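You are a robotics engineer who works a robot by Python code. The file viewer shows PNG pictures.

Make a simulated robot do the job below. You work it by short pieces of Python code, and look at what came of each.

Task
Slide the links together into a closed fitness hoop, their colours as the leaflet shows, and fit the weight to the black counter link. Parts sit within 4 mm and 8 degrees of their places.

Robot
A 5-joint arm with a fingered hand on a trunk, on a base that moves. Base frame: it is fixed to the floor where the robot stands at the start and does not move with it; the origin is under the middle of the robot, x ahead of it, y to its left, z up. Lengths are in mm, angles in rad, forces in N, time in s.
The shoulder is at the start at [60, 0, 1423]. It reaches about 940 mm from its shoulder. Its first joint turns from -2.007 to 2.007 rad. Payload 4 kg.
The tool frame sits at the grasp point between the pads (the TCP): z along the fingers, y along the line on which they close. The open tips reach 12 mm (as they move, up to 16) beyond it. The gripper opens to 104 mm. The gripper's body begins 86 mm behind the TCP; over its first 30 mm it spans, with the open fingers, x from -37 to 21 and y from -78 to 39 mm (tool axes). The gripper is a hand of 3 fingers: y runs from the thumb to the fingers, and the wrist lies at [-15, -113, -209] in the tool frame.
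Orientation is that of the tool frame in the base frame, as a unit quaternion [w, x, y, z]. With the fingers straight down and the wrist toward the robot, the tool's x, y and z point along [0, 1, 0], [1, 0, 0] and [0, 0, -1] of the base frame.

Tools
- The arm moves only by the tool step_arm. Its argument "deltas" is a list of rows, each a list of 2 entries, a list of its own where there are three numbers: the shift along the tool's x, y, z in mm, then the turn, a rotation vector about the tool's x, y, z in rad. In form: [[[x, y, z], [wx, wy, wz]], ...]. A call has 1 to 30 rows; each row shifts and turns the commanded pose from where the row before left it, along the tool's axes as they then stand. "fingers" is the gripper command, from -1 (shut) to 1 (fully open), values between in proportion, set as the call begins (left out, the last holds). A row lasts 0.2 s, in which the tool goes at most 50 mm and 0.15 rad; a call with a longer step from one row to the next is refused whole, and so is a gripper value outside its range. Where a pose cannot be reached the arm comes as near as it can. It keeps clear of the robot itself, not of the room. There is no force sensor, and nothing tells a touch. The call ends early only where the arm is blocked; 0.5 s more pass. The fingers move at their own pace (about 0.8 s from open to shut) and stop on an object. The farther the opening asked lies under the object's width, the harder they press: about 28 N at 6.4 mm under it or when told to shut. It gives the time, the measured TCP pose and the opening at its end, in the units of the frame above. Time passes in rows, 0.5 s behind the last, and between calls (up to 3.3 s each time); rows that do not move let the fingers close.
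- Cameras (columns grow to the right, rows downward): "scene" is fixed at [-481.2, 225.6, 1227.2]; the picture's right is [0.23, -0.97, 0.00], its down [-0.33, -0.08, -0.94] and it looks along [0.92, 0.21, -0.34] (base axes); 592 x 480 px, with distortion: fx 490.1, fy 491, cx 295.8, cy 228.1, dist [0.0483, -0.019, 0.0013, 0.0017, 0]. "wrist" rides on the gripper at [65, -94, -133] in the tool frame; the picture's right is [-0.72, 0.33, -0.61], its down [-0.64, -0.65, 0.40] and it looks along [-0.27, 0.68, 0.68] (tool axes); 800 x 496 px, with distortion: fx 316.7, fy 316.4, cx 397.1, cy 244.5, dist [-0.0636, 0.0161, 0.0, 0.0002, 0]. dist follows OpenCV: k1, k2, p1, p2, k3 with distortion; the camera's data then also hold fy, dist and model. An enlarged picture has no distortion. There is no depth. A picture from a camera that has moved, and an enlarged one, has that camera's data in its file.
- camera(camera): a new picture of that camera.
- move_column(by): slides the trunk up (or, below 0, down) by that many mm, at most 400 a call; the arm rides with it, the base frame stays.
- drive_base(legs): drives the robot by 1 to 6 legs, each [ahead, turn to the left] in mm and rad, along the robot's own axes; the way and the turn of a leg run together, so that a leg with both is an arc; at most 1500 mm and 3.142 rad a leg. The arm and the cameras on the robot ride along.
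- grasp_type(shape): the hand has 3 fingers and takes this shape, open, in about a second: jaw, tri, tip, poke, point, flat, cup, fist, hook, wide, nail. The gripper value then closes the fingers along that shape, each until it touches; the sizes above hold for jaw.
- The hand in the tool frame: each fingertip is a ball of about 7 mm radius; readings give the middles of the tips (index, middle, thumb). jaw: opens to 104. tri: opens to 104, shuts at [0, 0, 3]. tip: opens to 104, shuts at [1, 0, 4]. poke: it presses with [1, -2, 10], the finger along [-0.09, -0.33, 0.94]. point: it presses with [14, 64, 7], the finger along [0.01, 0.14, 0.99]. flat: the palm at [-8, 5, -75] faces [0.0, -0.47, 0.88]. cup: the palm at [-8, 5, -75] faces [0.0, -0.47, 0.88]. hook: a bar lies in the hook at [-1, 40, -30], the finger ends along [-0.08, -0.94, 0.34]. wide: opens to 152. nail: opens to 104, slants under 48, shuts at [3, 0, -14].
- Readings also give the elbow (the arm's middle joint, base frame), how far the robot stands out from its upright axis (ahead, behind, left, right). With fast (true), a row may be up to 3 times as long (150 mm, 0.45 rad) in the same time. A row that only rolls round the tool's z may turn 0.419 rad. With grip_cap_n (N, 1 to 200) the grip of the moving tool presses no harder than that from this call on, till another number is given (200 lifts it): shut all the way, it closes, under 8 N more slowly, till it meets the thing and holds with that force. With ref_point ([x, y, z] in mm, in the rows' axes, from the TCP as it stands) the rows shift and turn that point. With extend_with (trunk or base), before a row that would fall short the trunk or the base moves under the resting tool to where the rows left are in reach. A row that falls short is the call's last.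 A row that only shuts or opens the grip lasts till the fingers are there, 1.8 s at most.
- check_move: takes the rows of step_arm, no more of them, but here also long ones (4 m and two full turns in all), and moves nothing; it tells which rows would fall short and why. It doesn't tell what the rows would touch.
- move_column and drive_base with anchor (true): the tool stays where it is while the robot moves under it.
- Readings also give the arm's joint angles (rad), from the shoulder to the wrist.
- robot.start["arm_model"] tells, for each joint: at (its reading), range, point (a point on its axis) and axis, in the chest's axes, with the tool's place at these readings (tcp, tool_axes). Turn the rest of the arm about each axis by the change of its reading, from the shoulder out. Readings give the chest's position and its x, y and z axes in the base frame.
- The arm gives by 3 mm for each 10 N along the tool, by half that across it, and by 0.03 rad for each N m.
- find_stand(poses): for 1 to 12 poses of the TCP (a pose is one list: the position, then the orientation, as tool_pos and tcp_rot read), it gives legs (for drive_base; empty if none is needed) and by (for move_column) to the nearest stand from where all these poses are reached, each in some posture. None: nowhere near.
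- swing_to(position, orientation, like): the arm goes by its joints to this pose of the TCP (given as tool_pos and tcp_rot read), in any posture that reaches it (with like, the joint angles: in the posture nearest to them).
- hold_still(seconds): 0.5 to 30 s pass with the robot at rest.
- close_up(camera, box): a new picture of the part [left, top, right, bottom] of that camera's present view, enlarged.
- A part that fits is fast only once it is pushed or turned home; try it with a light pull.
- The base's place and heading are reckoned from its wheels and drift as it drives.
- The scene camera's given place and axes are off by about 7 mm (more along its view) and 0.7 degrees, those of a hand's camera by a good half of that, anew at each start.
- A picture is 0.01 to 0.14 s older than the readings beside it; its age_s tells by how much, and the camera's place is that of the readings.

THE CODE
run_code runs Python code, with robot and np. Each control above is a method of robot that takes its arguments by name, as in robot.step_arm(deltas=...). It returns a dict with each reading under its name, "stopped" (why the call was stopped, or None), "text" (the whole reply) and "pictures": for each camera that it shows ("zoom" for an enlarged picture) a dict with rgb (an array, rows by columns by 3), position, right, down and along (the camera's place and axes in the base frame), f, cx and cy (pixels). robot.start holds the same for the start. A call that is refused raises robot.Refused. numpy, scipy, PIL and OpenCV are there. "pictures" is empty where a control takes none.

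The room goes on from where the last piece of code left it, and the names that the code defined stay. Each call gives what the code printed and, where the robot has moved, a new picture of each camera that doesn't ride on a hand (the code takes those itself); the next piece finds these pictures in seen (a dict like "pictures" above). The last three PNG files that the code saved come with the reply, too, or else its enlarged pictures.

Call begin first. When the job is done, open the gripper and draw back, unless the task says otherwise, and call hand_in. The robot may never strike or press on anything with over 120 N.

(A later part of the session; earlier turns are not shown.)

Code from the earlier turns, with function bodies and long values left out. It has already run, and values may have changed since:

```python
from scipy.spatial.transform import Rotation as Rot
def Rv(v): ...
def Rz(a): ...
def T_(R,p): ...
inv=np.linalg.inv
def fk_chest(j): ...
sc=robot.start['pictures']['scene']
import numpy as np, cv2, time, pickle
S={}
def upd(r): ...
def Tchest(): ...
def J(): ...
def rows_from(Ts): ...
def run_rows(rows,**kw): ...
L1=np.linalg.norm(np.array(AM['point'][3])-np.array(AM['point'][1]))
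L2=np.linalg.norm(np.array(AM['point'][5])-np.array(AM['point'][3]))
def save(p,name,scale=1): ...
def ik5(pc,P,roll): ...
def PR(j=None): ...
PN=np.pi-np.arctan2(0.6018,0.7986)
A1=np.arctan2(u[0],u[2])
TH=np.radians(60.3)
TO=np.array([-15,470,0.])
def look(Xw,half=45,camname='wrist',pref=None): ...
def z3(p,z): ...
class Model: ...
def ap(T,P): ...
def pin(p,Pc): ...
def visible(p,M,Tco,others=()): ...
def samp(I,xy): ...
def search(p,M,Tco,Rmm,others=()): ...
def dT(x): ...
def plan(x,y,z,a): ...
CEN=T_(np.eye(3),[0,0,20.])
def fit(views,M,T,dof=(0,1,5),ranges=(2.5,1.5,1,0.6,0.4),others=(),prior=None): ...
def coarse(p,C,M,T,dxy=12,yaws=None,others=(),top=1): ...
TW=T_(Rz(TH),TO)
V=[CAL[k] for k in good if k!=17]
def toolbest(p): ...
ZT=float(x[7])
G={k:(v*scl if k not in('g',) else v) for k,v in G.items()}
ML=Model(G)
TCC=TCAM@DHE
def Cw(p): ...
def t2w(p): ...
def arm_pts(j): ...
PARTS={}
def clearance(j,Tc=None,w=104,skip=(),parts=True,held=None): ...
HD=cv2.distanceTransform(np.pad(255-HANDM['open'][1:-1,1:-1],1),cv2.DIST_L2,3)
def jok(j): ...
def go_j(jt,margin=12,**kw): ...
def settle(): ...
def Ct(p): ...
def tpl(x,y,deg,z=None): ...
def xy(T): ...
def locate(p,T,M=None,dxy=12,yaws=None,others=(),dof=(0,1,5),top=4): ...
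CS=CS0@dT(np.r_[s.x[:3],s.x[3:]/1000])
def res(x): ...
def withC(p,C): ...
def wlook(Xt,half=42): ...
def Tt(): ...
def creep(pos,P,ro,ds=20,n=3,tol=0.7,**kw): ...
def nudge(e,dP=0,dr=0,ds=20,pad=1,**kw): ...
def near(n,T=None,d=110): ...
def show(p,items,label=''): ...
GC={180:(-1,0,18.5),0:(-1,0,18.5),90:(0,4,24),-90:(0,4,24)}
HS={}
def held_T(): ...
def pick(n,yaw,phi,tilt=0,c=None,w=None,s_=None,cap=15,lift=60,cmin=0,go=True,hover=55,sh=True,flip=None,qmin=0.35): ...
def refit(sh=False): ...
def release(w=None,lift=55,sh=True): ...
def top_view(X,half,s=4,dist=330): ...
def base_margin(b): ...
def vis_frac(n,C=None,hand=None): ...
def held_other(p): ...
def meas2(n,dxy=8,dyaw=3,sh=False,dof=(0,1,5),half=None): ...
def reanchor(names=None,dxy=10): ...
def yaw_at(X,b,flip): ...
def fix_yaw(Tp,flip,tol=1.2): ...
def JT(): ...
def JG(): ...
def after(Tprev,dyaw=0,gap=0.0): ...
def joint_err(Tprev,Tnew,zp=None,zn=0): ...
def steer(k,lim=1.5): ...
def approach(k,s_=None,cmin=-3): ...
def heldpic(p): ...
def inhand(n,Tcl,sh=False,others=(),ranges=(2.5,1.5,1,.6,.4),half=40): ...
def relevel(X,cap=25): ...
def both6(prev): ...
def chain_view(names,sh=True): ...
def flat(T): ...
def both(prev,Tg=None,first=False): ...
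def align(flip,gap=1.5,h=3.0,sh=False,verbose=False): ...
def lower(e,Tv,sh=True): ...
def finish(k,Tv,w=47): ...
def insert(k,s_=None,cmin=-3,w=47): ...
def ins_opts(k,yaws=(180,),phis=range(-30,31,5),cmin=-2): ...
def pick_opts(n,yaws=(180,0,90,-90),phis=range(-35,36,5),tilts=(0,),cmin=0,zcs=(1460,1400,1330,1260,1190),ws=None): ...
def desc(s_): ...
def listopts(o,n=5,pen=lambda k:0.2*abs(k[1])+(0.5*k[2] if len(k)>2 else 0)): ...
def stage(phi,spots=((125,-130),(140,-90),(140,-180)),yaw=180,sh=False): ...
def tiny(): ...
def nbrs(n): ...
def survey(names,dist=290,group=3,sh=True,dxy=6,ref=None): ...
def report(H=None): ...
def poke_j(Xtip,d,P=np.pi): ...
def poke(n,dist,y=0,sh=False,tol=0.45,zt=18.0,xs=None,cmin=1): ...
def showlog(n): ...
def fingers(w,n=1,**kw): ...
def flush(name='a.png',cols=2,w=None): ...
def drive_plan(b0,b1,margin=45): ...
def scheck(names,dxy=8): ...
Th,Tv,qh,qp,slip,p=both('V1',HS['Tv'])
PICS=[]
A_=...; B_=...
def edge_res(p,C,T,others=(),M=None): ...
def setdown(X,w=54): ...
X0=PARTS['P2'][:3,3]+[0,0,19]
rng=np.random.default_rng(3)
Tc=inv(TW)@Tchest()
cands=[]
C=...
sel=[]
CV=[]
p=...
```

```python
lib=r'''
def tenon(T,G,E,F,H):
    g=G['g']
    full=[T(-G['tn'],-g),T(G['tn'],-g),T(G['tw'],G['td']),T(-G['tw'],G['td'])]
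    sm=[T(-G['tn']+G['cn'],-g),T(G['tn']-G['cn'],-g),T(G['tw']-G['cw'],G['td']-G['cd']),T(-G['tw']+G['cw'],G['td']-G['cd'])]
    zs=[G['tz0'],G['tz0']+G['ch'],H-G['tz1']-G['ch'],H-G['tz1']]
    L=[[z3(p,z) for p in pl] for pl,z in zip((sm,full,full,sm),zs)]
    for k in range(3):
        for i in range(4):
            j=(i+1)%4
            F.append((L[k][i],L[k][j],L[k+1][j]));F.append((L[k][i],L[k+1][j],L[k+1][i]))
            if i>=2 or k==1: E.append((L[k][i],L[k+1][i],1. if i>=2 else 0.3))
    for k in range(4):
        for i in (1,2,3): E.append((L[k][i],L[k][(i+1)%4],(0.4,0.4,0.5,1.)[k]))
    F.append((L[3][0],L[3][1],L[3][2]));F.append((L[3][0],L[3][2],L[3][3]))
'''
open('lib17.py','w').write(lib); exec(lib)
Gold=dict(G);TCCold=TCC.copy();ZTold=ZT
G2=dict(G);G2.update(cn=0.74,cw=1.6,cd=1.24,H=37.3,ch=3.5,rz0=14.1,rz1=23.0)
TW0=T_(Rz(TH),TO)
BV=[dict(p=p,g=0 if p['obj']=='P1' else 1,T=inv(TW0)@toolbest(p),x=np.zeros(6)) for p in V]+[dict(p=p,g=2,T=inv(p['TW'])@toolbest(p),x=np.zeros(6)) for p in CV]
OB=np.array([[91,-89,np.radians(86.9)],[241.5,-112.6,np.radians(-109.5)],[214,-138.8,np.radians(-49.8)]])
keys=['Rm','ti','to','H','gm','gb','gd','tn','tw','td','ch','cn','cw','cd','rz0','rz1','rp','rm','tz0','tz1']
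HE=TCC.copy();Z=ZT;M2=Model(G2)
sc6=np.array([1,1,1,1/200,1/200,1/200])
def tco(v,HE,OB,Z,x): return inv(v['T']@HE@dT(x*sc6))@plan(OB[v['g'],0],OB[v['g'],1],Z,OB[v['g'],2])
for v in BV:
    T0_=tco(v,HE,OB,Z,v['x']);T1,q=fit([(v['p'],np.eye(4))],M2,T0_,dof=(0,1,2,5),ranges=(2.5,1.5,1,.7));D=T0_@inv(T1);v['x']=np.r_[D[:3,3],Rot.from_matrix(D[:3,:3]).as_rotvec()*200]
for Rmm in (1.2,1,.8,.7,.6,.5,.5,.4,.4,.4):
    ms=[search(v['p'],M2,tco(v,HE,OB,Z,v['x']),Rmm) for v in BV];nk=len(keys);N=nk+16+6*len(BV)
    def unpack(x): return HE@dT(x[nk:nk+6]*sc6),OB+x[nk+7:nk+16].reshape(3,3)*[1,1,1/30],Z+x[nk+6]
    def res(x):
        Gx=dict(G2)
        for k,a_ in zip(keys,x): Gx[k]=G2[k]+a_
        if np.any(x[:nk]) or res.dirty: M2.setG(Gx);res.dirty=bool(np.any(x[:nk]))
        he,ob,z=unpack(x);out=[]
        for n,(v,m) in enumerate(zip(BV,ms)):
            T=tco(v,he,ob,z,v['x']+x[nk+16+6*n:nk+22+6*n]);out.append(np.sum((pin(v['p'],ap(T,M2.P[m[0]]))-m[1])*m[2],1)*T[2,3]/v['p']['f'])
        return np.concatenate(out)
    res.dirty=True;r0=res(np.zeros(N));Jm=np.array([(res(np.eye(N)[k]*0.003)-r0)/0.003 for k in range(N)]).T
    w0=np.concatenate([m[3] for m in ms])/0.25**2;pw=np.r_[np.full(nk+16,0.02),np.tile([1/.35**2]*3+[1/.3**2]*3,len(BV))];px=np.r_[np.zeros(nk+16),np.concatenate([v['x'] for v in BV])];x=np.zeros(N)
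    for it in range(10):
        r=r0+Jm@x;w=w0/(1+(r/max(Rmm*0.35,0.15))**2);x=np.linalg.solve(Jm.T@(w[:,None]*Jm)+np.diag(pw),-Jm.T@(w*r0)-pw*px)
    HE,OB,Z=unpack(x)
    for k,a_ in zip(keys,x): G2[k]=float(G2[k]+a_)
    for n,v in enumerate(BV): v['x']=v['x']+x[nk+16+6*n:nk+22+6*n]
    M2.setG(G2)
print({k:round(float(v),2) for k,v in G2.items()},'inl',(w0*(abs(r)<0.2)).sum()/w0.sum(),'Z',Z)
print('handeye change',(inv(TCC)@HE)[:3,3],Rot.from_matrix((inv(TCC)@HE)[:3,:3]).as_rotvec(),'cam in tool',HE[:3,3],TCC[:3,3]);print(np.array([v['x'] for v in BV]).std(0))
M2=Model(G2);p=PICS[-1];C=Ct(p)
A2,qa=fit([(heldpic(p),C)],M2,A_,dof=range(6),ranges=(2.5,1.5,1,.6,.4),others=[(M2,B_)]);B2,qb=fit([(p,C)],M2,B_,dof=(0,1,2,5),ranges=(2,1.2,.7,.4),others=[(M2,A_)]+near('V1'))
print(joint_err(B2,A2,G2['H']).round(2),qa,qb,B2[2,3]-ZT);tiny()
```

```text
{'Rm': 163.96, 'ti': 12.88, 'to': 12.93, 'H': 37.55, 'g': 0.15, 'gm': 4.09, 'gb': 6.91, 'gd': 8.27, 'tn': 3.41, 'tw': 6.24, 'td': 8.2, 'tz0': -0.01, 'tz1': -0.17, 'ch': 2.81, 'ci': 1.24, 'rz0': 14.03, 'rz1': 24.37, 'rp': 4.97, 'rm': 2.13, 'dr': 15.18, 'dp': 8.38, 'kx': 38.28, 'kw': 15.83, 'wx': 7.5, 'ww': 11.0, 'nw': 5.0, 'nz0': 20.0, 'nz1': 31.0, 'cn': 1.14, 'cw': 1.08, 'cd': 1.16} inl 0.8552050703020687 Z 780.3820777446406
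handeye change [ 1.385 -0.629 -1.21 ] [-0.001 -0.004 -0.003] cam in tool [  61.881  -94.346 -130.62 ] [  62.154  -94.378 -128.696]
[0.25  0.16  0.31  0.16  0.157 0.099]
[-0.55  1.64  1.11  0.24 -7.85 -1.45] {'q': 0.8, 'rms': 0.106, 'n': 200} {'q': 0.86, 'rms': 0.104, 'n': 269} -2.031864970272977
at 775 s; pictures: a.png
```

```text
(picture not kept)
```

```python
G.update(G2);G.update(rz1=23.9,tz1=0.,tz0=0.,H=37.65,kx=38.4,kw=15.9)
TCC=HE.copy();dZ=Z-ZT;ZT=float(Z);CS=T_(np.eye(3),[0,0,dZ])@CS
ML=Model(G);MK=Model(G,'black');MW=Model(G,'weight')
for n in PARTS: PARTS[n]=flat(PARTS[n])
GC[180]=GC[0]=(0.2,0,19.6)
for p in CV:
    C=inv(p['TW'])@Cw(p);T,q=fit([(p,C)],ML,flat(p['Tt']),dof=range(6),ranges=(2,1.2,.7,.4));print(xy(T).round(1),T[:3,2],q['q'])
src=open('lib13.py').read().replace("def align(flip,gap=1.5,h=3.0","def align(flip,gap=1.05,h=3.0").replace("abs(d[0])<0.4 and abs(d[1])<0.45","abs(d[0])<0.35 and abs(d[1])<0.35")
src=src.replace("    if not ok: HS['Tv']=Tv;raise RuntimeError('caught')\n","    if not ok:\n        HS['Tv']=Tv;Th,Tv,qh,qp,slip,p=both(CH[-1],Tv);print('  contact',joint_err(Tv,Th).round(2));raise RuntimeError('caught')\n")
open('lib13.py','w').write(src);exec(src)
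PARTS['P2']=flat(T)
t0=time.time()
try:
    pick('P2',180,-11,sh=False);insert(3)
finally: flush();print(time.time()-t0)
```

```text
[ 213.5 -138.2  780.   -49.7] [-0.002 -0.003  1.   ] 0.84
[ 214.2 -138.6  780.   -49.6] [-0.002  0.001  1.   ] 0.83
[ 214.2 -139.   780.4  -49.9] [-0.002  0.001  1.   ] 0.88
[ 213.9 -138.7  780.1  -49.7] [ 0.001 -0.     1.   ] 0.82
[ 213.5 -137.9  779.7  -49.7] [-0.001 -0.002  1.   ] 0.86
[ 214.2 -139.2  780.2  -49.6] [-0.009  0.003  1.   ] 0.84
[ 214.1 -138.8  780.2  -49.6] [-0.004  0.     1.   ] 0.84
[ 213.3 -138.2  779.4  -49.6] [-0.002 -0.002  1.   ] 0.84
[ 214.4 -138.1  780.   -49.4] [-0.004  0.     1.   ] 0.93
[ 214.9 -138.9  780.   -49.7] [-0.003  0.001  1.   ] 0.84
0.0023250579833984375
Traceback (most recent call last):
  File "code77", line 14, in <module>
    pick('P2',180,-11,sh=False);insert(3)
    ~~~~^^^^^^^^^^^^^^^^^^^^^^^
ValueError: setting an array element with a sequence. The requested array has an inhomogeneous shape after 1 dimensions. The detected shape was (7,) + inhomogeneous part.
at 775 s; pictures: a.png
```

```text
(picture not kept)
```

```python
A2=-0.105184;print(A1,L1,L2,arm_pts(J())[3][:3,3],fk_chest(J())[:3,3])
t0=time.time()
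try:
    pick('P2',180,-11,sh=False);insert(3)
finally: flush();print(time.time()-t0)
```

```text
0.109672 341.4409758655221 356.63798171254837 [ 298.094 -312.791 -449.835] [ 297.825 -312.928 -449.864]
pick P2 stand [ 19. 153. -10.] zc 1330 flip 1 s 430 clear (52.80972100904698, 'V1')
base [ 20.232 153.103 -10.216] asked [ 19.278 153.334 -10.   ] margin 52
 seen off by [-0.3 -0.5 -0.1] 0.83
 phi -11.4 clear (52.58166595184555, 'V1')
 closed 35.4 moved [ 3.5 -0.3  0.4 -0.8  0.3 -0.3] 0.88
 lifted 34.1 slip [ 0.2 -0.1  0.4 -0.1 -0.4 -0.3] 0.89
insert stand [ 25. 143. -10.] zc 1330 flip 1 s 535 clear (24.893384108696658, 'leaf') steer -1.5
base [ 30.239 141.531  -9.845] asked [ 24.837 143.368 -10.   ] margin 42
 anchored on V1 [ 0.5 -0.8 -0.4] 0.79
 yaw off by -0.2
  aligned [ 0.34  0.75  2.64 -2.01 -0.28  0.26] its 10 0.85 0.87 279
  seated [  0.23   1.16 -37.67  -0.15   0.51  -0.22] slip [-0.5  0.6 -0.   0.7 -0.6  1.6] prev moved [-0.5  0.3 -0.3] 0.86 0.93
 released P2 [ 264.3 -247.2  -49.4] shift [ 0.2  0.4 -0.5] 0.82
DONE 3 P2 joint [-0.33  0.98 -0.49 -0.77] [0.85, 0.76] off the circle [-4.6  0.2  3. ]
171.10982012748718
at 841 s; pictures: scene, a.png
```

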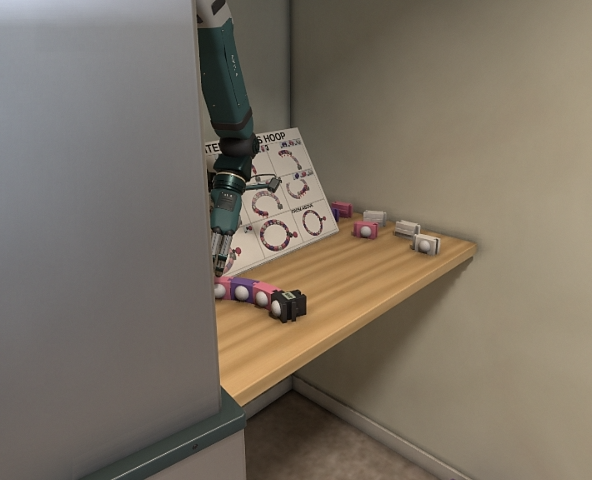

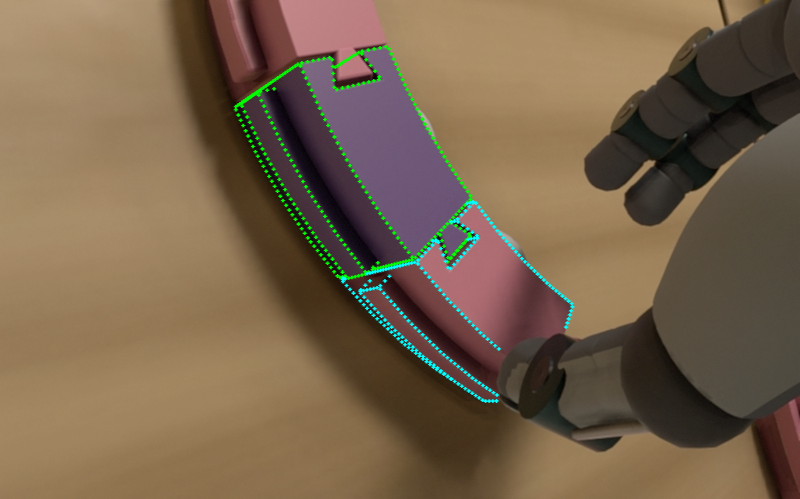

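```python
GC[180]=GC[0]=(-2.6,0,19.6)
src=open('lib13.py').read().replace("for it in range(10):\n        Th,Tv,qh,qp,slip,p=both(prev,Tv,first=it==0)","for it in range(25):\n        Th,Tv,qh,qp,slip,p=both(prev,Tv,first=it==0)")
src=src.replace("        dw=(Tv@JT())[:3,:3]@d\n        if tilt>0.8","        if it==24: raise RuntimeError('not aligned')\n        dw=(Tv@JT())[:3,:3]@d\n        if tilt>0.8").replace("abs(d[0])<0.35 and abs(d[1])<0.35","abs(d[0])<0.4 and -0.5<d[1]<0.35")
open('lib13.py','w').write(src);exec(src)
io=ins_opts(4);print('insert 4');listopts(io,6)
t0=time.time()
try:
    pick('W1',0,30)
finally: flush();print(time.time()-t0)
```

```text
insert 4
    (180, 15) [ -49. -107.    0.] zc1330 f1 s430 cl16(leaf) c3
    (180, -20) [  2. 144.   0.] zc1330 f1 s550 cl19(leaf) c5
    (180, -15) [-6. 98.  0.] zc1330 f1 s510 cl16(leaf) c7
    (180, 10) [-45. -79.   0.] zc1330 f1 s430 cl13(leaf) c8
    (180, -10) [-8. 50.  0.] zc1330 f1 s470 cl13(leaf) c11
    (180, -25) [ 15. 189.   0.] zc1260 f1 s590 cl17(leaf) c10
pick W1 stand [ 27. 151. -10.] zc 1330 flip 0 s 370 clear (23.433626134224575, 'plate')
base [ 25.46  152.128 -10.23 ] asked [ 27.479 150.996 -10.   ] margin 49
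 seen off by [-3.   2.   0.4] 0.88
 phi 29.4 clear (23.462707633317258, 'plate')
 closed 37.7 moved [-0.3 -0.  -0.  -0.2  0.9  0.2] 0.78
 lifted 35.8 slip [-0.4 -0.5  0.1 -0.7 -1.2 -0.4] 0.85
39.89180088043213
at 864 s; pictures: scene, a.png
```

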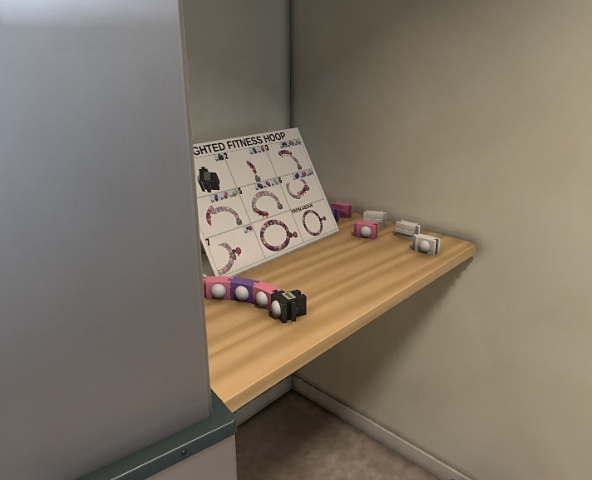

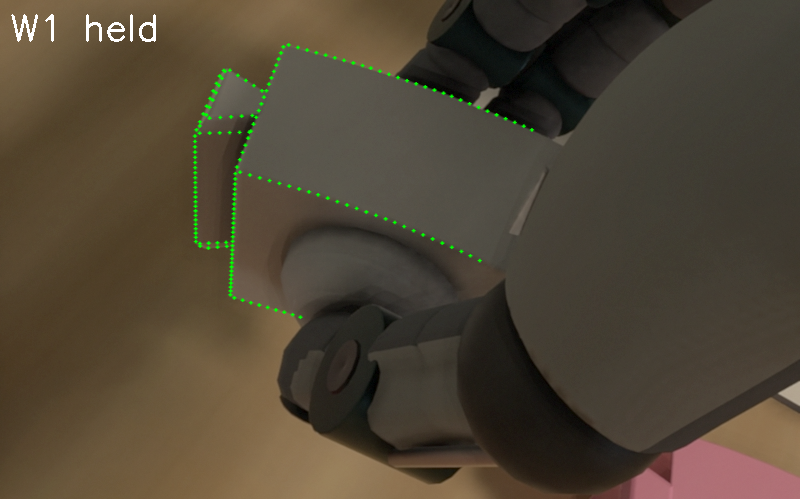

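```python
t0=time.time()
try:
    stage(15);pick('W1',180,15,sh=False);insert(4)
finally: flush();print(time.time()-t0)
```

```text
stage at [ 140. -180.   80.] [ -9. 137. -20.] zc1400 f1 s470 cl26(K) c3 [ -0. 189. -20.] zc1400 f0 s230 cl25(K) c6
place stand [ -9. 137. -20.] zc 1400 flip 1 s 470 clear (25.693381865359235, 'K')
base [-11.546 139.068 -19.679] asked [ -9.068 136.68  -20.   ] margin 73
 no anchor
 yaw off by -0.6
 released W1 [ 138.5 -178.8   80. ] shift [-0.6  0.4  0.3] 0.88
pick W1 stand [ -5. 210. -20.] zc 1400 flip 0 s 250 clear (26.000769996454466, 'K')
base [ -5.091 213.877 -20.371] asked [ -4.834 209.697 -20.   ] margin 65
 seen off by [ 1.2  1.  -0.2] 0.83
 phi 15.3 clear (25.957379198462476, 'K')
 closed 37.5 moved [ 1.5 -0.1 -0.5  0.   0.4 -0.9] 0.82
 lifted 34.1 slip [-1.4  0.7  0.2  2.1 -0.7  0.6] 0.87
insert stand [-73. -92. -20.] zc 1400 flip 1 s 460 clear (11.574608045846077, 'leaf') steer -1.5
base [-75.968 -88.902 -21.853] asked [-73.47 -92.28 -20.  ] margin 75
 anchored on P2 [-2.2 -5.5 -0.4] 0.74
 yaw off by 1.5
 yaw off by 0.1
 anchored on P2 [ 0.4  0.2 -0.2] 0.66
 yaw off by 0.3
  aligned [-0.3   1.28  2.69 -0.81 -0.02 -0.11] its 9 0.76 0.61 193
  seated [ -0.1    0.53 -38.09  -3.21  -0.06  -0.44] slip [-0.2  0.2  0.2  0.  -0.3 -0.6] prev moved [-1.   1.2  1.9] 0.81 0.67
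 released W1 [ 296.5 -206.2  -33.5] shift [-0.1  0.1 -0.6] 0.73
DONE 4 W1 joint [ 0.13  0.75  0.28 -3.25] [0.61, 0.66] off the circle [-9.   3.3  1.2]
228.49818801879883
at 949 s; pictures: scene, a.png
```

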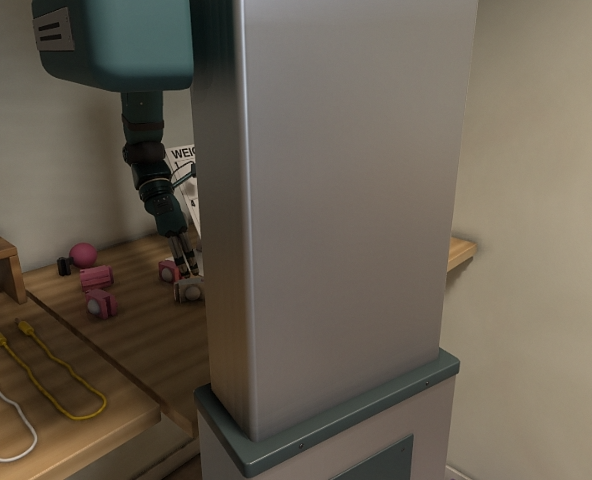

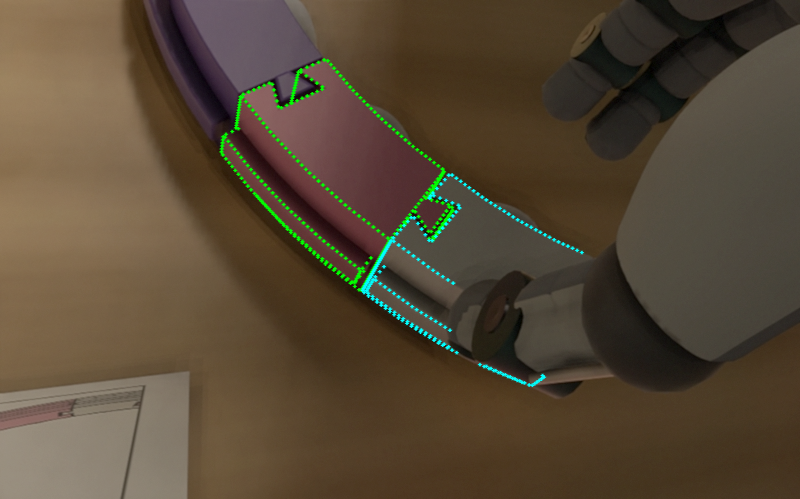

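```python
listopts(pick_opts('P5',tilts=(0,8)),8);tiny()
keep=PARTS.pop('P5');print('insert 5');listopts(ins_opts(5),5);PARTS['P5']=keep
```

```text
(90, -10, 0) [ -83. -169.  -20.] zc1400 f0 s310 cl24(W1) c3
    (90, -15, 0) [ -81. -119.  -20.] zc1400 f0 s310 cl23(W1) c2
    (90, -5, 0) [ -81. -222.  -20.] zc1400 f0 s310 cl25(W1) c4
    (90, 0, 0) [ -75. -276.  -20.] zc1400 f0 s310 cl20(leaf) c5
    (90, -20, 0) [-81. -93.   0.] zc1400 f0 s310 cl21(W1) c1
    (90, -25, 0) [-75. -51.   0.] zc1400 f0 s310 cl19(W1) c1
    (-90, 10, 0) [   5. -326.    0.] zc1400 f1 s470 cl20(W1) c6
    (90, -15, 8) [ -89. -104.    0.] zc1400 f0 s350 cl26(W1) c1
insert 5
    (180, 10) [ -51. -117.    0.] zc1400 f1 s430 cl28(leaf) c0
    (180, 15) [ -46. -145.    0.] zc1400 f1 s430 cl41(leaf) c1
    (180, 20) [ -37. -169.    0.] zc1400 f1 s430 cl45(P2) c2
    (180, 25) [ -26. -189.    0.] zc1400 f1 s430 cl45(P2) c2
    (180, 30) [ -13. -205.    0.] zc1400 f1 s430 cl45(P2) c2
at 949 s; pictures: a.png
```

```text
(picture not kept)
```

```python
t0=time.time()
try:
    pick('P5',90,-15);print(ap(inv(held_T()),np.array(S['fingertips'])).round(1));upd(robot.hold_still(seconds=2));print(refit(True))
finally: flush();print(time.time()-t0)
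```

```text
pick P5 stand [ -84. -129.  -10.] zc 1400 flip 0 s 310 clear (22.769359195730217, 'W1')
base [ -81.438 -128.221   -8.287] asked [ -83.834 -129.072  -10.   ] margin 116
 seen off by [-1.4 -1.5  0.1] 0.72
 phi -15.6 clear (22.533775230189107, 'W1')
 closed 53.1 moved [-2.2 -6.6  0.2  0.3 -0.3  1.2] 0.57
 lifted 43.1 slip [-1.2 -1.1  1.1 -0.4 -8.2 -3.9] 0.67
[[ -6.9  38.4  20.7]
 [  9.5  33.2  23.7]
 [ -2.  -24.6  22.1]]
(array([ 0.037, -0.566,  0.068,  0.423, -1.577,  0.19 ]), {'q': 0.64, 'rms': 0.093, 'n': 162})
49.97242617607117
at 971 s; pictures: scene, a.png
```

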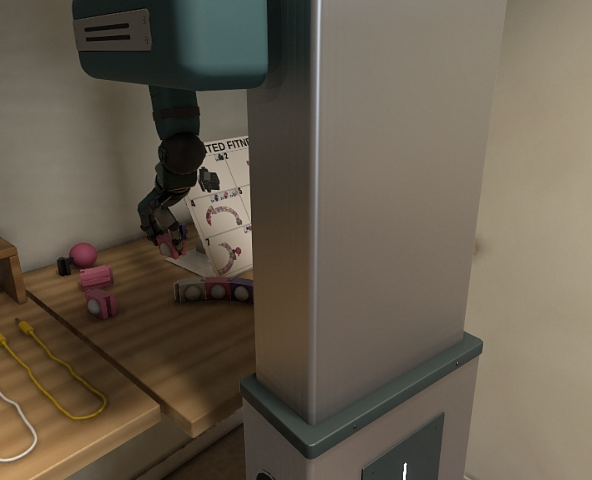

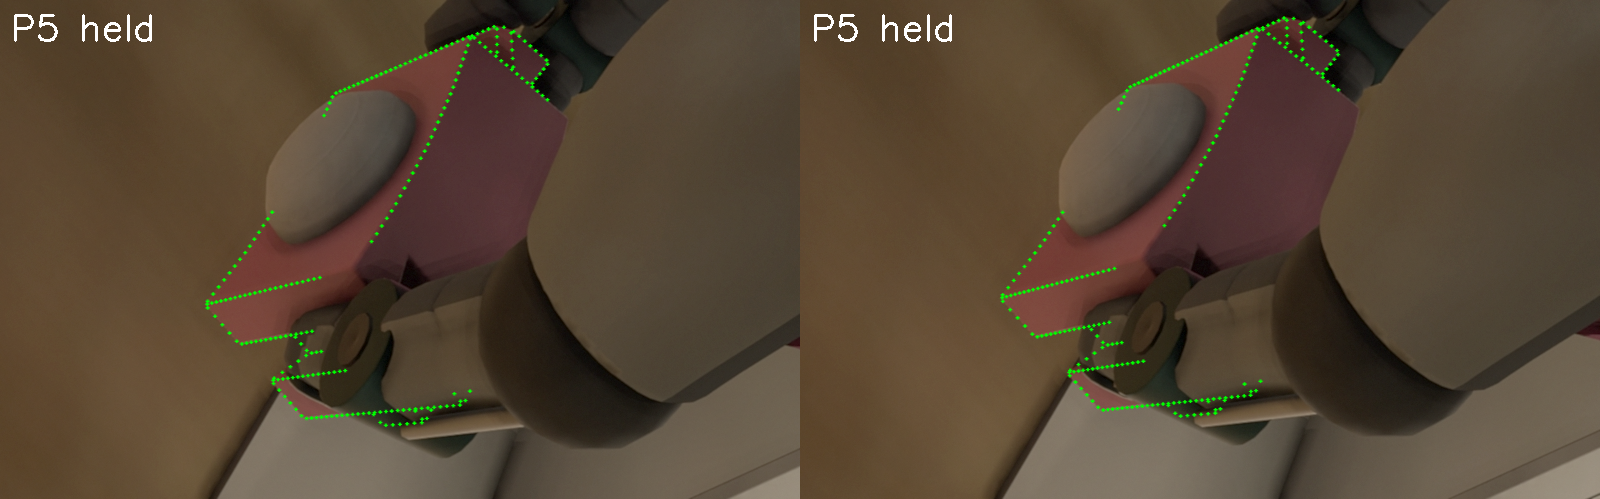

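```python
t0=time.time()
try:
    stage(14,sh=True)
finally: flush();print(time.time()-t0)
```

```text
stage at [140. -90. -70.] [-279. -191.    0.] zc1400 f0 s270 cl124(W1) c5 [13. 41.  0.] zc1400 f1 s270 cl116(W1) c4
place stand [-279. -191.    0.] zc 1400 flip 0 s 270 clear (123.5843430942862, 'W1')
base [-281.433 -193.352    0.31 ] asked [-278.853 -190.882    0.   ] margin 199
 anchored on P2 [ 2.1  0.6 -0.1] 0.64
 yaw off by -0.8
 fingers uneven 76 [[6.5, 45.1, 4.1], [-11.5, 45.0, 3.9], [-0.2, -54.1, 3.3]]
 fingers uneven 76 [[6.5, 45.1, 4.1], [-11.5, 45.0, 3.9], [-1.2, -51.4, 3.5]]
 fingers uneven 76 [[5.5, 45.1, 3.8], [-11.0, 45.1, 5.0], [0.7, -55.4, 0.5]]
57.28764319419861
Traceback (most recent call last):
  File "code83", line 3, in <module>
    stage(14,sh=True)
    ~~~~~^^^^^^^^^^^^
  File "code65", line 11, in fingers
    raise RuntimeError('fingers do not follow')
RuntimeError: fingers do not follow
at 999 s; pictures: scene, a.png
```

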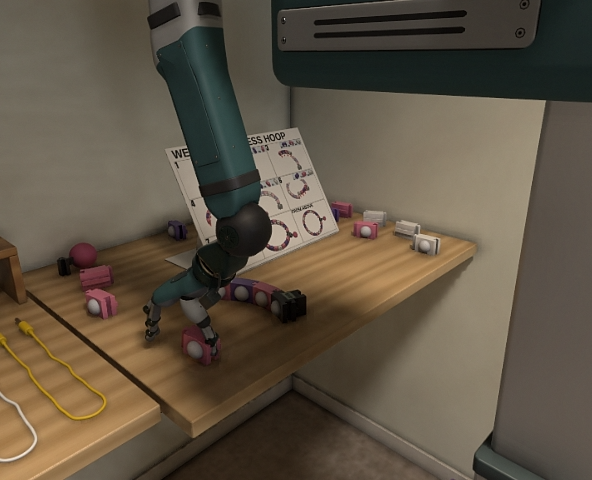

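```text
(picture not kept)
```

```python
X=ap(Tt(),np.array([S['fingertips'][2]]))[0];print(X-[0,0,ZT],S['fingertips'],xy(Tt()@held_T()))
ps=look(t2w(X+[15,0,5]),40,'scene',pref=withC(sc,TW@CS));save(ps,'a.png',1.7)
pw=wlook(X+[15,0,0],45);save((255*(pw['rgb']/255.)**.7).astype(np.uint8),'b.png');showlog(7)
```

```text
[  97.189 -104.841   20.441] [[5.9, 57.2, 3.6], [-10.4, 58.7, 4.0], [-0.3, -55.1, 0.8]] [138.685 -89.377 778.014 -70.694]
982.6 [149. -83. 807.] [-0.257, 1.555, 0.0, 1.89, 0.0, -0.99, -0.145] 42.2 [[6.6, 26.8, 3.4], [-10.5, 21.2, 4.0], [1.7, -35.0, 2.6]] []
984.1 [151. -82. 806.] [-0.258, 1.553, 0.0, 1.888, 0.0, -0.986, -0.141] 82.4 [[6.5, 45.1, 4.1], [-11.5, 45.0, 3.9], [-0.2, -54.1, 3.3]] []
984.9 [150. -83. 806.] [-0.257, 1.553, 0.0, 1.888, 0.0, -0.981, -0.141] 82.1 [[6.5, 45.1, 4.1], [-11.5, 45.0, 3.9], [-1.5, -55.2, 1.4]] []
985.6 [149. -83. 806.] [-0.257, 1.553, 0.0, 1.888, 0.0, -0.977, -0.143] 80.1 [[6.5, 45.1, 4.1], [-11.5, 45.0, 3.9], [-1.2, -51.4, 3.5]] []
991.3 [148. -85. 805.] [-0.255, 1.56, 0.0, 1.887, 0.0, -0.991, -0.147] 94.0 [[5.7, 57.4, 2.9], [-11.1, 56.7, 4.3], [1.4, -54.2, 2.5]] []
993.6 [148. -84. 803.] [-0.257, 1.562, 0.0, 1.883, 0.0, -0.991, -0.145] 78.1 [[5.5, 45.1, 3.8], [-11.0, 45.1, 5.0], [0.7, -55.4, 0.5]] []
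999.0 [148. -84. 803.] [-0.257, 1.562, 0.0, 1.885, 0.0, -0.99, -0.145] 91.5 [[5.9, 57.2, 3.6], [-10.4, 58.7, 4.0], [-0.3, -55.1, 0.8]] []
at 1002 s; pictures: a.png, b.png
```

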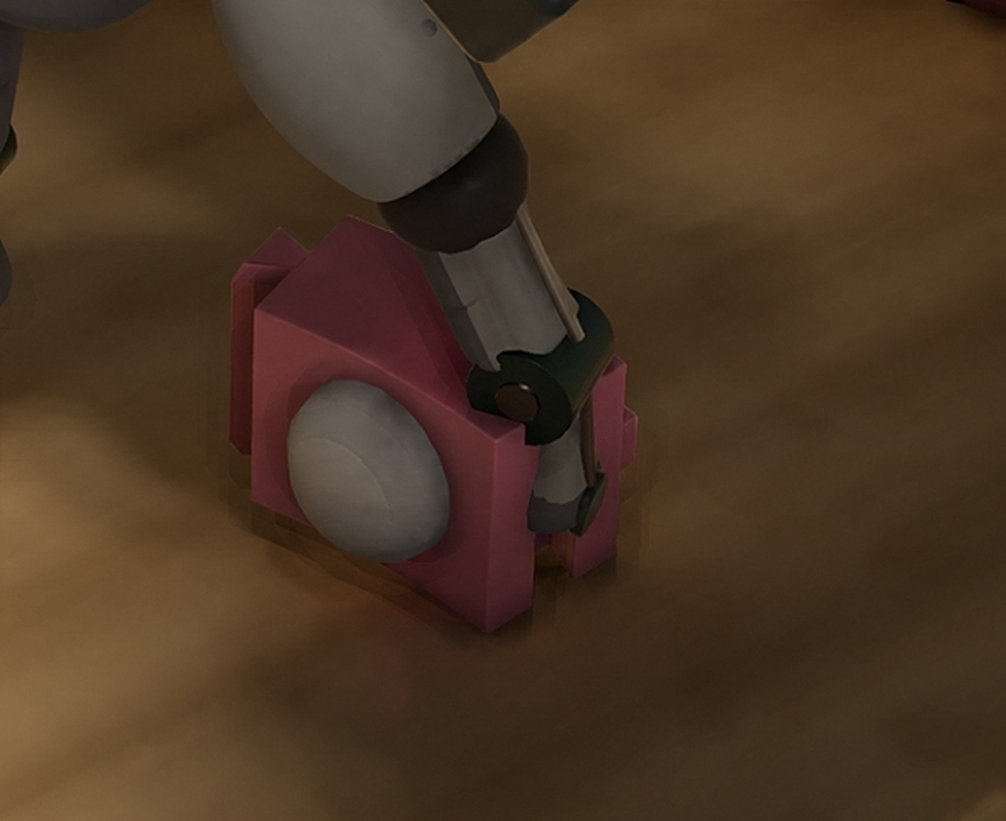

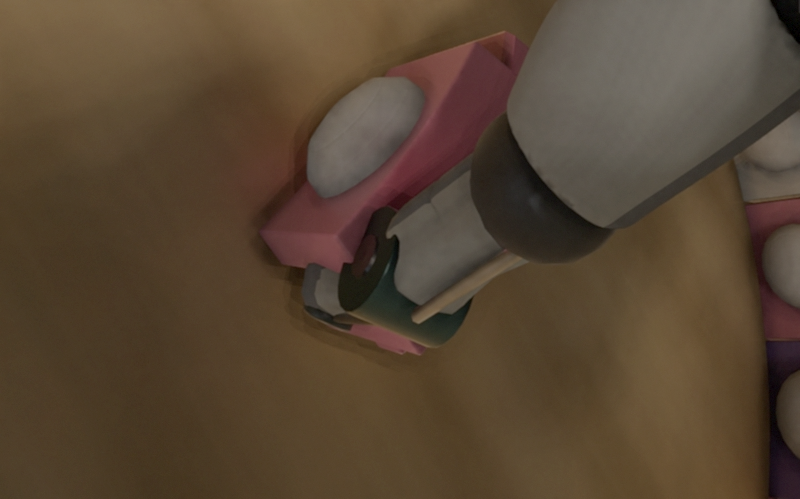

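```python
def sfit(T,sh=False,dxy=8,yaws=(-6,0,6)):
    ps=look(t2w((T@CEN)[:3,3]),45,'scene',pref=withC(sc,TW@CS));best=None
    for s_,T1 in coarse(ps,CS,ML,T,dxy=dxy,yaws=np.radians(yaws),top=3):
        T2,q=fit([(ps,CS)],ML,T1,dof=range(6),ranges=(4,3,2,1.2,.8,.5))
        if best is None or q['q']>best[1]['q']: best=(T2,q)
    if sh: show(ps,[(ML,best[0])])
    return best
def state(T):
    tip=ap(inv(T)@Tt(),np.array([S['fingertips'][2]]))[0]
    print('link',(xy(T)-[0,0,ZT,0]).round(1),'up axis in own yaw frame',(inv(flat(T))[:3,:3]@T[:3,2]).round(2),'thumb in link',tip.round(1),S['fingertips'][2])
Ts,q=sfit(tpl(121,-96,-70,ZT+2),True,dxy=14);print(q);state(Ts)
nudge([0,0,6],ds=1,pad=5)
Ts,q=sfit(Ts,True);print(q);state(Ts);flush()
```

```text
{'q': 0.26, 'rms': 0.139, 'n': 128}
link [ 121.8 -101.1    6.   -78.4] up axis in own yaw frame [-0.09 -0.05  1.  ] thumb in link [  0.  -24.1  15.7] [-0.3, -55.1, 0.8]
{'q': 0.69, 'rms': 0.103, 'n': 290}
link [ 128.9 -100.9   11.4  -77.5] up axis in own yaw frame [-0.04 -0.17  0.98] thumb in link [ -2.9 -27.2  23.1] [0.9, -55.6, 1.6]
at 1008 s; pictures: scene, a.png
```

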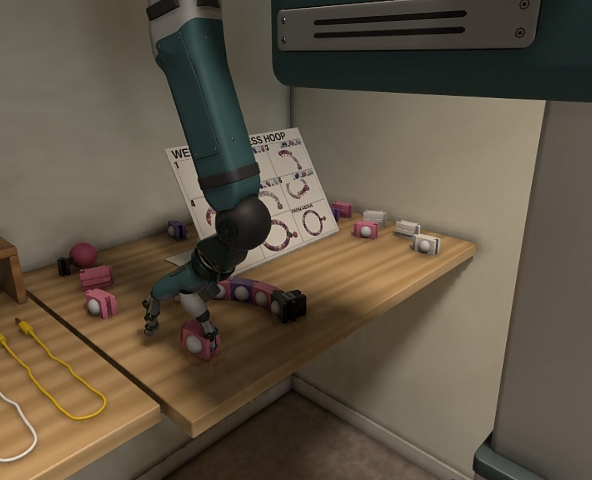

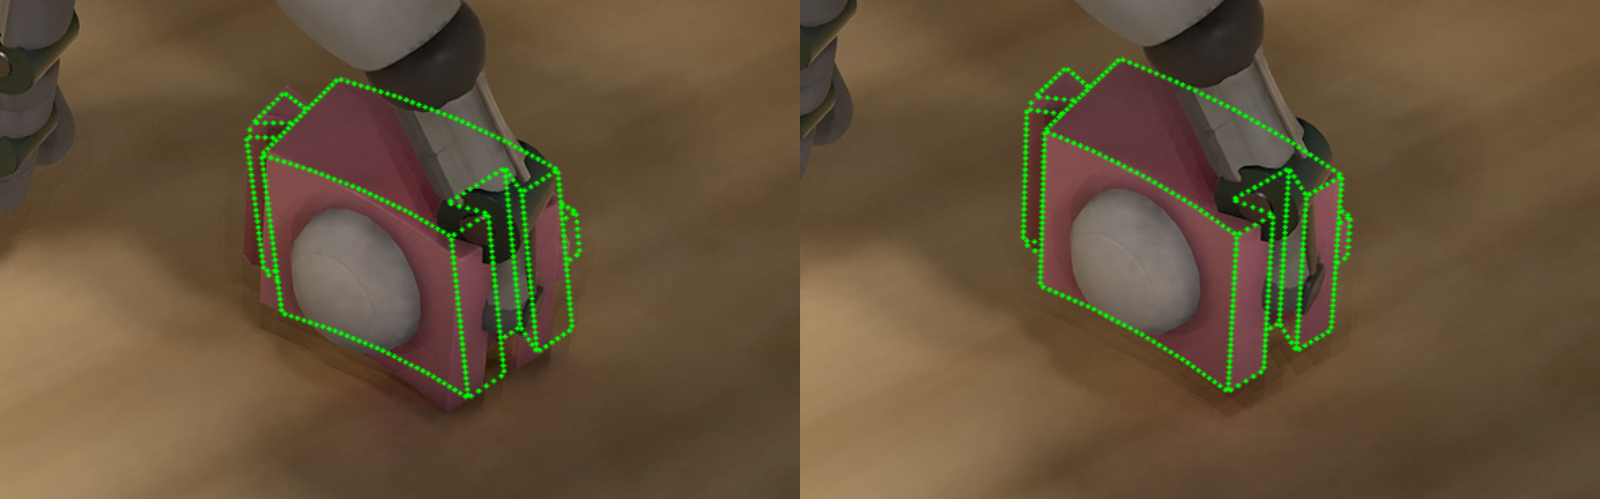

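```python
z0=Tt()[2,3]
for k in range(4):
    nudge([0,0,-3],ds=1.5,pad=2);print(round(Tt()[2,3]-z0,1),S['fingertips'][2])
Ts,q=sfit(plan(0,0,-7,0)@Ts,True);print(q['q']);state(Ts)
yb=-Tt()[:3,1];yb[2]=0
for k in range(3):
    nudge(yb*3,ds=1,pad=2);Ts,q=sfit(Ts,k==2);print(q['q'],round(Tt()[2,3]-z0,1));state(Ts)
flush()
```

```text
-3.2 [0.9, -55.6, 1.6]
-5.9 [0.9, -55.6, 1.6]
-9.0 [0.9, -55.6, 1.6]
-10.8 [-0.3, -56.6, 0.7]
0.7
link [ 127.4 -101.     2.   -77.6] up axis in own yaw frame [-0.04 -0.15  0.99] thumb in link [ -1.2 -27.1  22.7] [-0.3, -56.6, 0.7]
0.68 -11.0
link [ 127.1 -101.2    2.5  -77.5] up axis in own yaw frame [-0.02 -0.21  0.98] thumb in link [ -2.5 -27.5  22.3] [1.7, -56.0, 1.7]
0.68 -11.4
link [ 124.9 -102.3    2.8  -76.5] up axis in own yaw frame [-0.02 -0.22  0.98] thumb in link [ -3.  -26.9  24. ] [1.1, -55.1, -0.2]
0.61 -10.9
link [ 123.5 -102.8    3.6  -75.7] up axis in own yaw frame [-0.02 -0.25  0.97] thumb in link [ -2.7 -27.5  24.1] [0.9, -54.8, 0.9]
at 1021 s; pictures: scene, a.png
```

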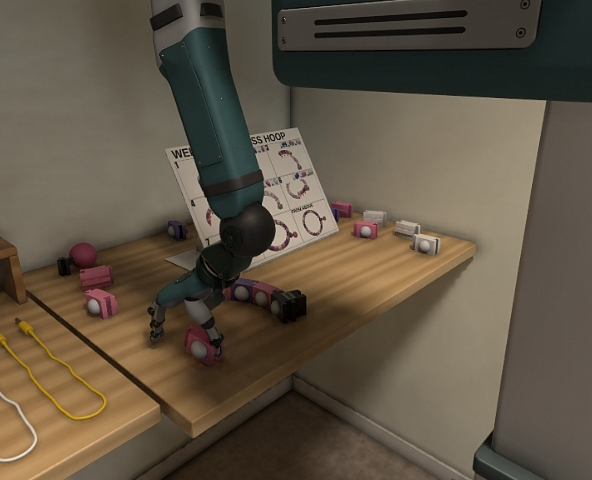

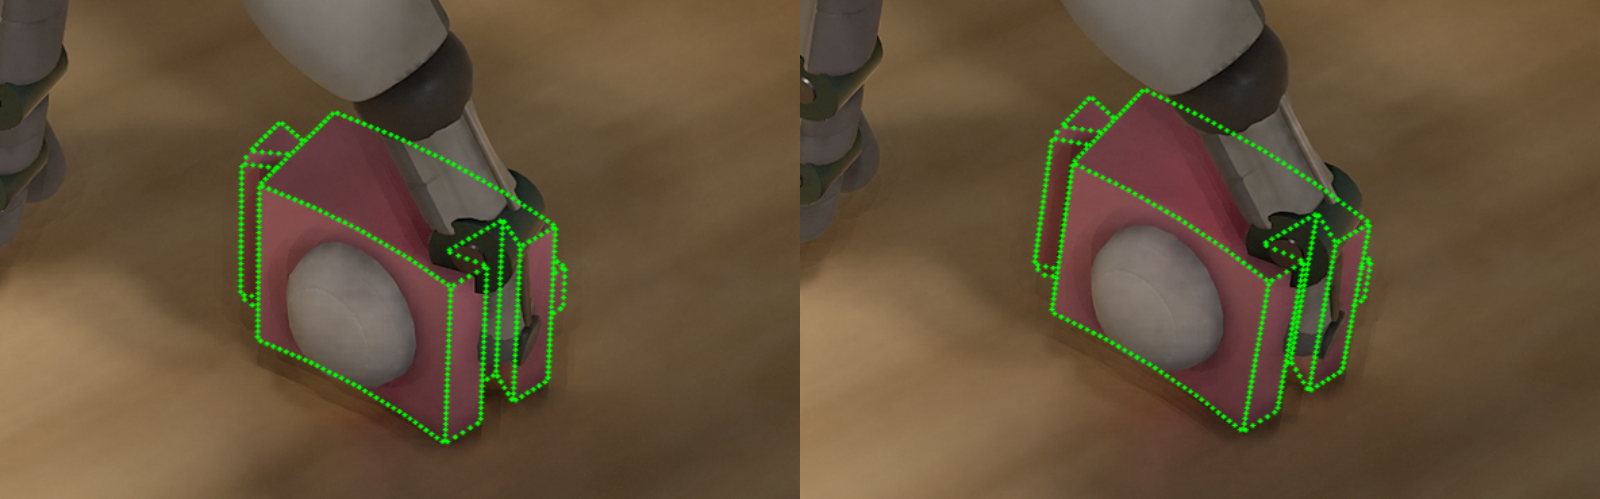

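```python
for k in range(3):
    nudge(-yb*3+[0,0,-0.5],ds=1,pad=2);Ts,q=sfit(Ts);print(q['q'],round(Tt()[2,3]-z0,1));state(Ts)
def about(pt_tool,dP=0,dr=0,e=(0,0,0),da=0.05,pad=1):
    j0=J();P0,r0=PR();X=ap(arm_pts(j0)[3],np.array([pt_tool],float))[0];ec=(inv(Tchest())@TW)[:3,:3]@np.array(e,float)
    n=max(1,int(np.ceil(max(abs(dP),abs(dr))/da)));Ts_=[arm_pts(j0)[3]]
    for s in np.linspace(0,1,n+1)[1:]:
        pos=Ts_[-1][:3,3].copy()
        for it in range(6):
            j=ik5(pos,P0+dP*s,r0+dr*s);T=arm_pts(j)[3];pos=pos+X+ec*s-ap(T,np.array([pt_tool],float))[0]
        Ts_.append(T)
    return run_rows(rows_from(Ts_)+[[[0,0,0],[0,0,0]]]*pad)
def tipz(): return (ap(Tt(),np.array(S['fingertips']))[:,2]-ZT).round(1)
print(tipz())
about((0,-56,1),dP=-0.05);nudge([0,0,-2.5],ds=1);print(tipz());Ts,q=sfit(Ts,True);state(Ts)
for dr in (0.2,-0.4,0.2):
    about((0,-56,1),dr=dr);Ts,q=sfit(Ts,dr<0,yaws=(-12,-6,0,6,12));print(dr,q['q'],tipz());state(Ts)
flush()
```

```text
0.67 -10.3
link [ 121.2 -102.4    1.9  -77.7] up axis in own yaw frame [-0.02 -0.18  0.98] thumb in link [ -3.3 -27.1  23.8] [2.3, -56.1, 1.0]
0.66 -11.2
link [ 122.  -102.2    1.1  -76.7] up axis in own yaw frame [-0.02 -0.15  0.99] thumb in link [ -3.4 -25.4  24.1] [1.1, -56.7, -0.5]
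0.66 -11.5
link [ 122.9 -100.4    1.2  -75. ] up axis in own yaw frame [-0.02 -0.13  0.99] thumb in link [ -1.9 -24.   22.6] [0.0, -56.6, 0.2]
[18.3 19.4 20.3]
[24.1 25.3 19.7]
link [ 123.  -100.2    1.3  -74.8] up axis in own yaw frame [-0.03 -0.14  0.99] thumb in link [ -2.5 -26.   22.3] [0.6, -57.2, 1.3]
0.2 0.65 [26.7 25.8 20.6]
link [ 125.2 -103.1    1.7  -82.3] up axis in own yaw frame [ 0.02 -0.15  0.99] thumb in link [ -3.  -25.7  22.8] [0.6, -57.2, 1.3]
-0.4 0.61 [21.  24.2 20.4]
link [125.9 -97.2   4.3 -68. ] up axis in own yaw frame [-0.11 -0.24  0.96] thumb in link [ -2.8 -25.   23.3] [2.7, -54.9, 0.7]
0.2 0.65 [23.7 24.9 19.2]
link [ 125.9 -100.3    2.9  -74.3] up axis in own yaw frame [-0.07 -0.18  0.98] thumb in link [ -2.7 -25.9  21.7] [-0.8, -54.8, 0.9]
at 1039 s; pictures: scene, a.png
```

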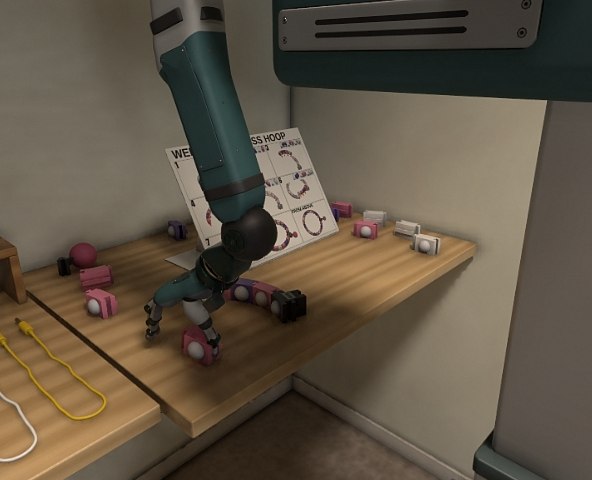

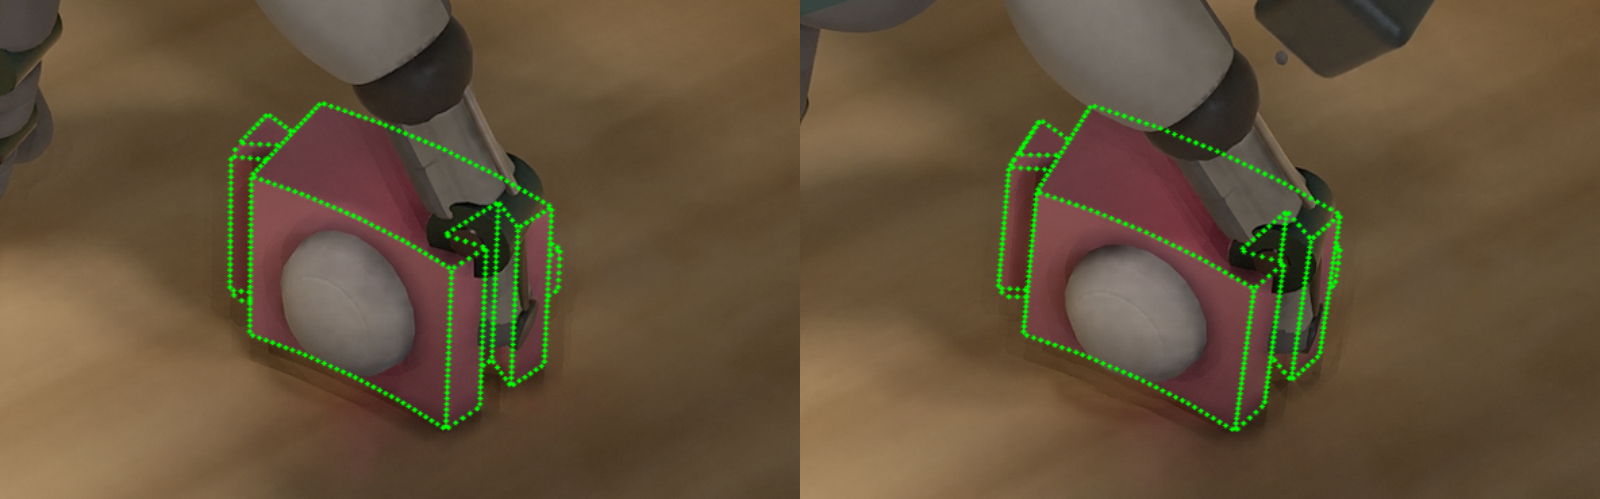

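```python
Tl_tool=inv(Tt())@Ts;z1=Tt()[2,3]
nudge([0,0,14],ds=3);r=upd(robot.grasp_type(shape='wide'));settle();print(S['fingertips'],S['grip_width'])
th=ap(Tt(),np.array([S['fingertips'][2]]))[0];print(th-[0,0,ZT])
ps=look(t2w(th+[22,8,0]),55,'scene',pref=withC(sc,TW@CS));save(ps,'a.png',1.4)
```

```text
[[5.8, 81.1, -15.1], [-11.0, 83.2, -12.4], [-6.0, -83.7, -16.5]] 151.6
[  71.865 -123.679   46.049]
at 1045 s; pictures: scene, a.png
```

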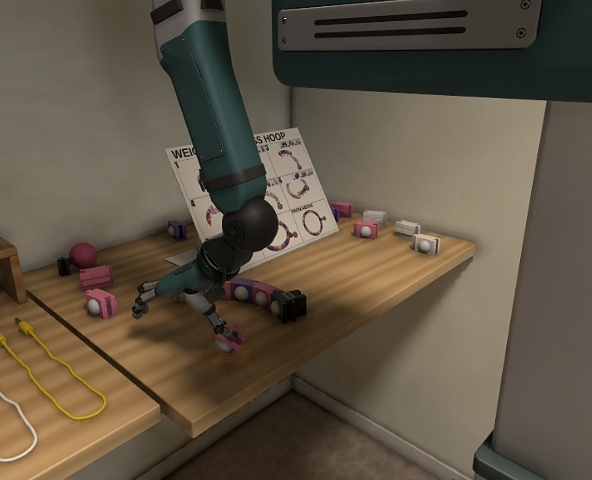

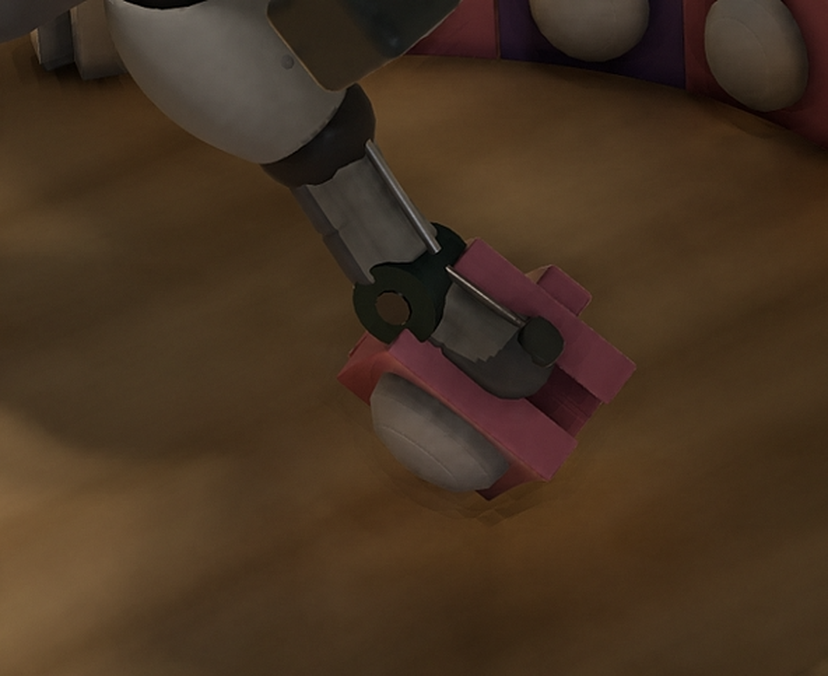

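```python
def sfit_any(th,yaw0,pitches,rolls=(-20,-10,0,10,20),yaws=(-15,0,15),sh=True):
    ps=look(t2w(th+[18,6,-8]),55,'scene',pref=withC(sc,TW@CS));c=[]
    for pi_ in pitches:
        for ro_ in rolls:
            for ya in yaws:
                R=Rz(np.radians(yaw0+ya))@Rv([np.radians(pi_),0,0])@Rv([0,np.radians(ro_),0]);T=T_(R,th-R@np.array([-2.5,-26,23]))
                c+=coarse(ps,CS,ML,T,dxy=4,yaws=[0.])
    c.sort(key=lambda z:-z[0]);best=None
    for s_,T1 in c[:8]:
        T2,q=fit([(ps,CS)],ML,T1,dof=range(6),ranges=(4,3,2,1.5,1,.8,.5))
        if best is None or q['q']>best[1]['q']: best=(T2,q)
    if sh: show(ps,[(ML,best[0])])
    return best
def state(T):
    tip=ap(inv(T)@Tt(),np.array([S['fingertips'][2]]))[0];P_=ap(T,ML.P);k=P_[:,2].argmin()
    print('link',(T[:3,3]-[0,0,ZT]).round(1),'pitch %.0f roll %.0f'%(np.degrees(np.arcsin(T[2,1])),np.degrees(np.arcsin(T[2,0]))),'lowest',(P_[k]-[0,0,ZT]).round(1),'thumb in link',tip.round(1),S['fingertips'][2],tipz())
Ts,q=sfit_any(th,-75,(-25,-35,-45,-55,-65));print(q);state(Ts);flush()
```

```text
{'q': 0.27, 'rms': 0.128, 'n': 69}
link [  65.9 -131.9   23.6] pitch -48 roll 24 lowest [  85.7 -131.1   -3.5] thumb in link [  2.8 -15.1  19.3] [-6.0, -83.7, -16.5] [55.3 54.5 46. ]
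at 1045 s; pictures: a.png
```

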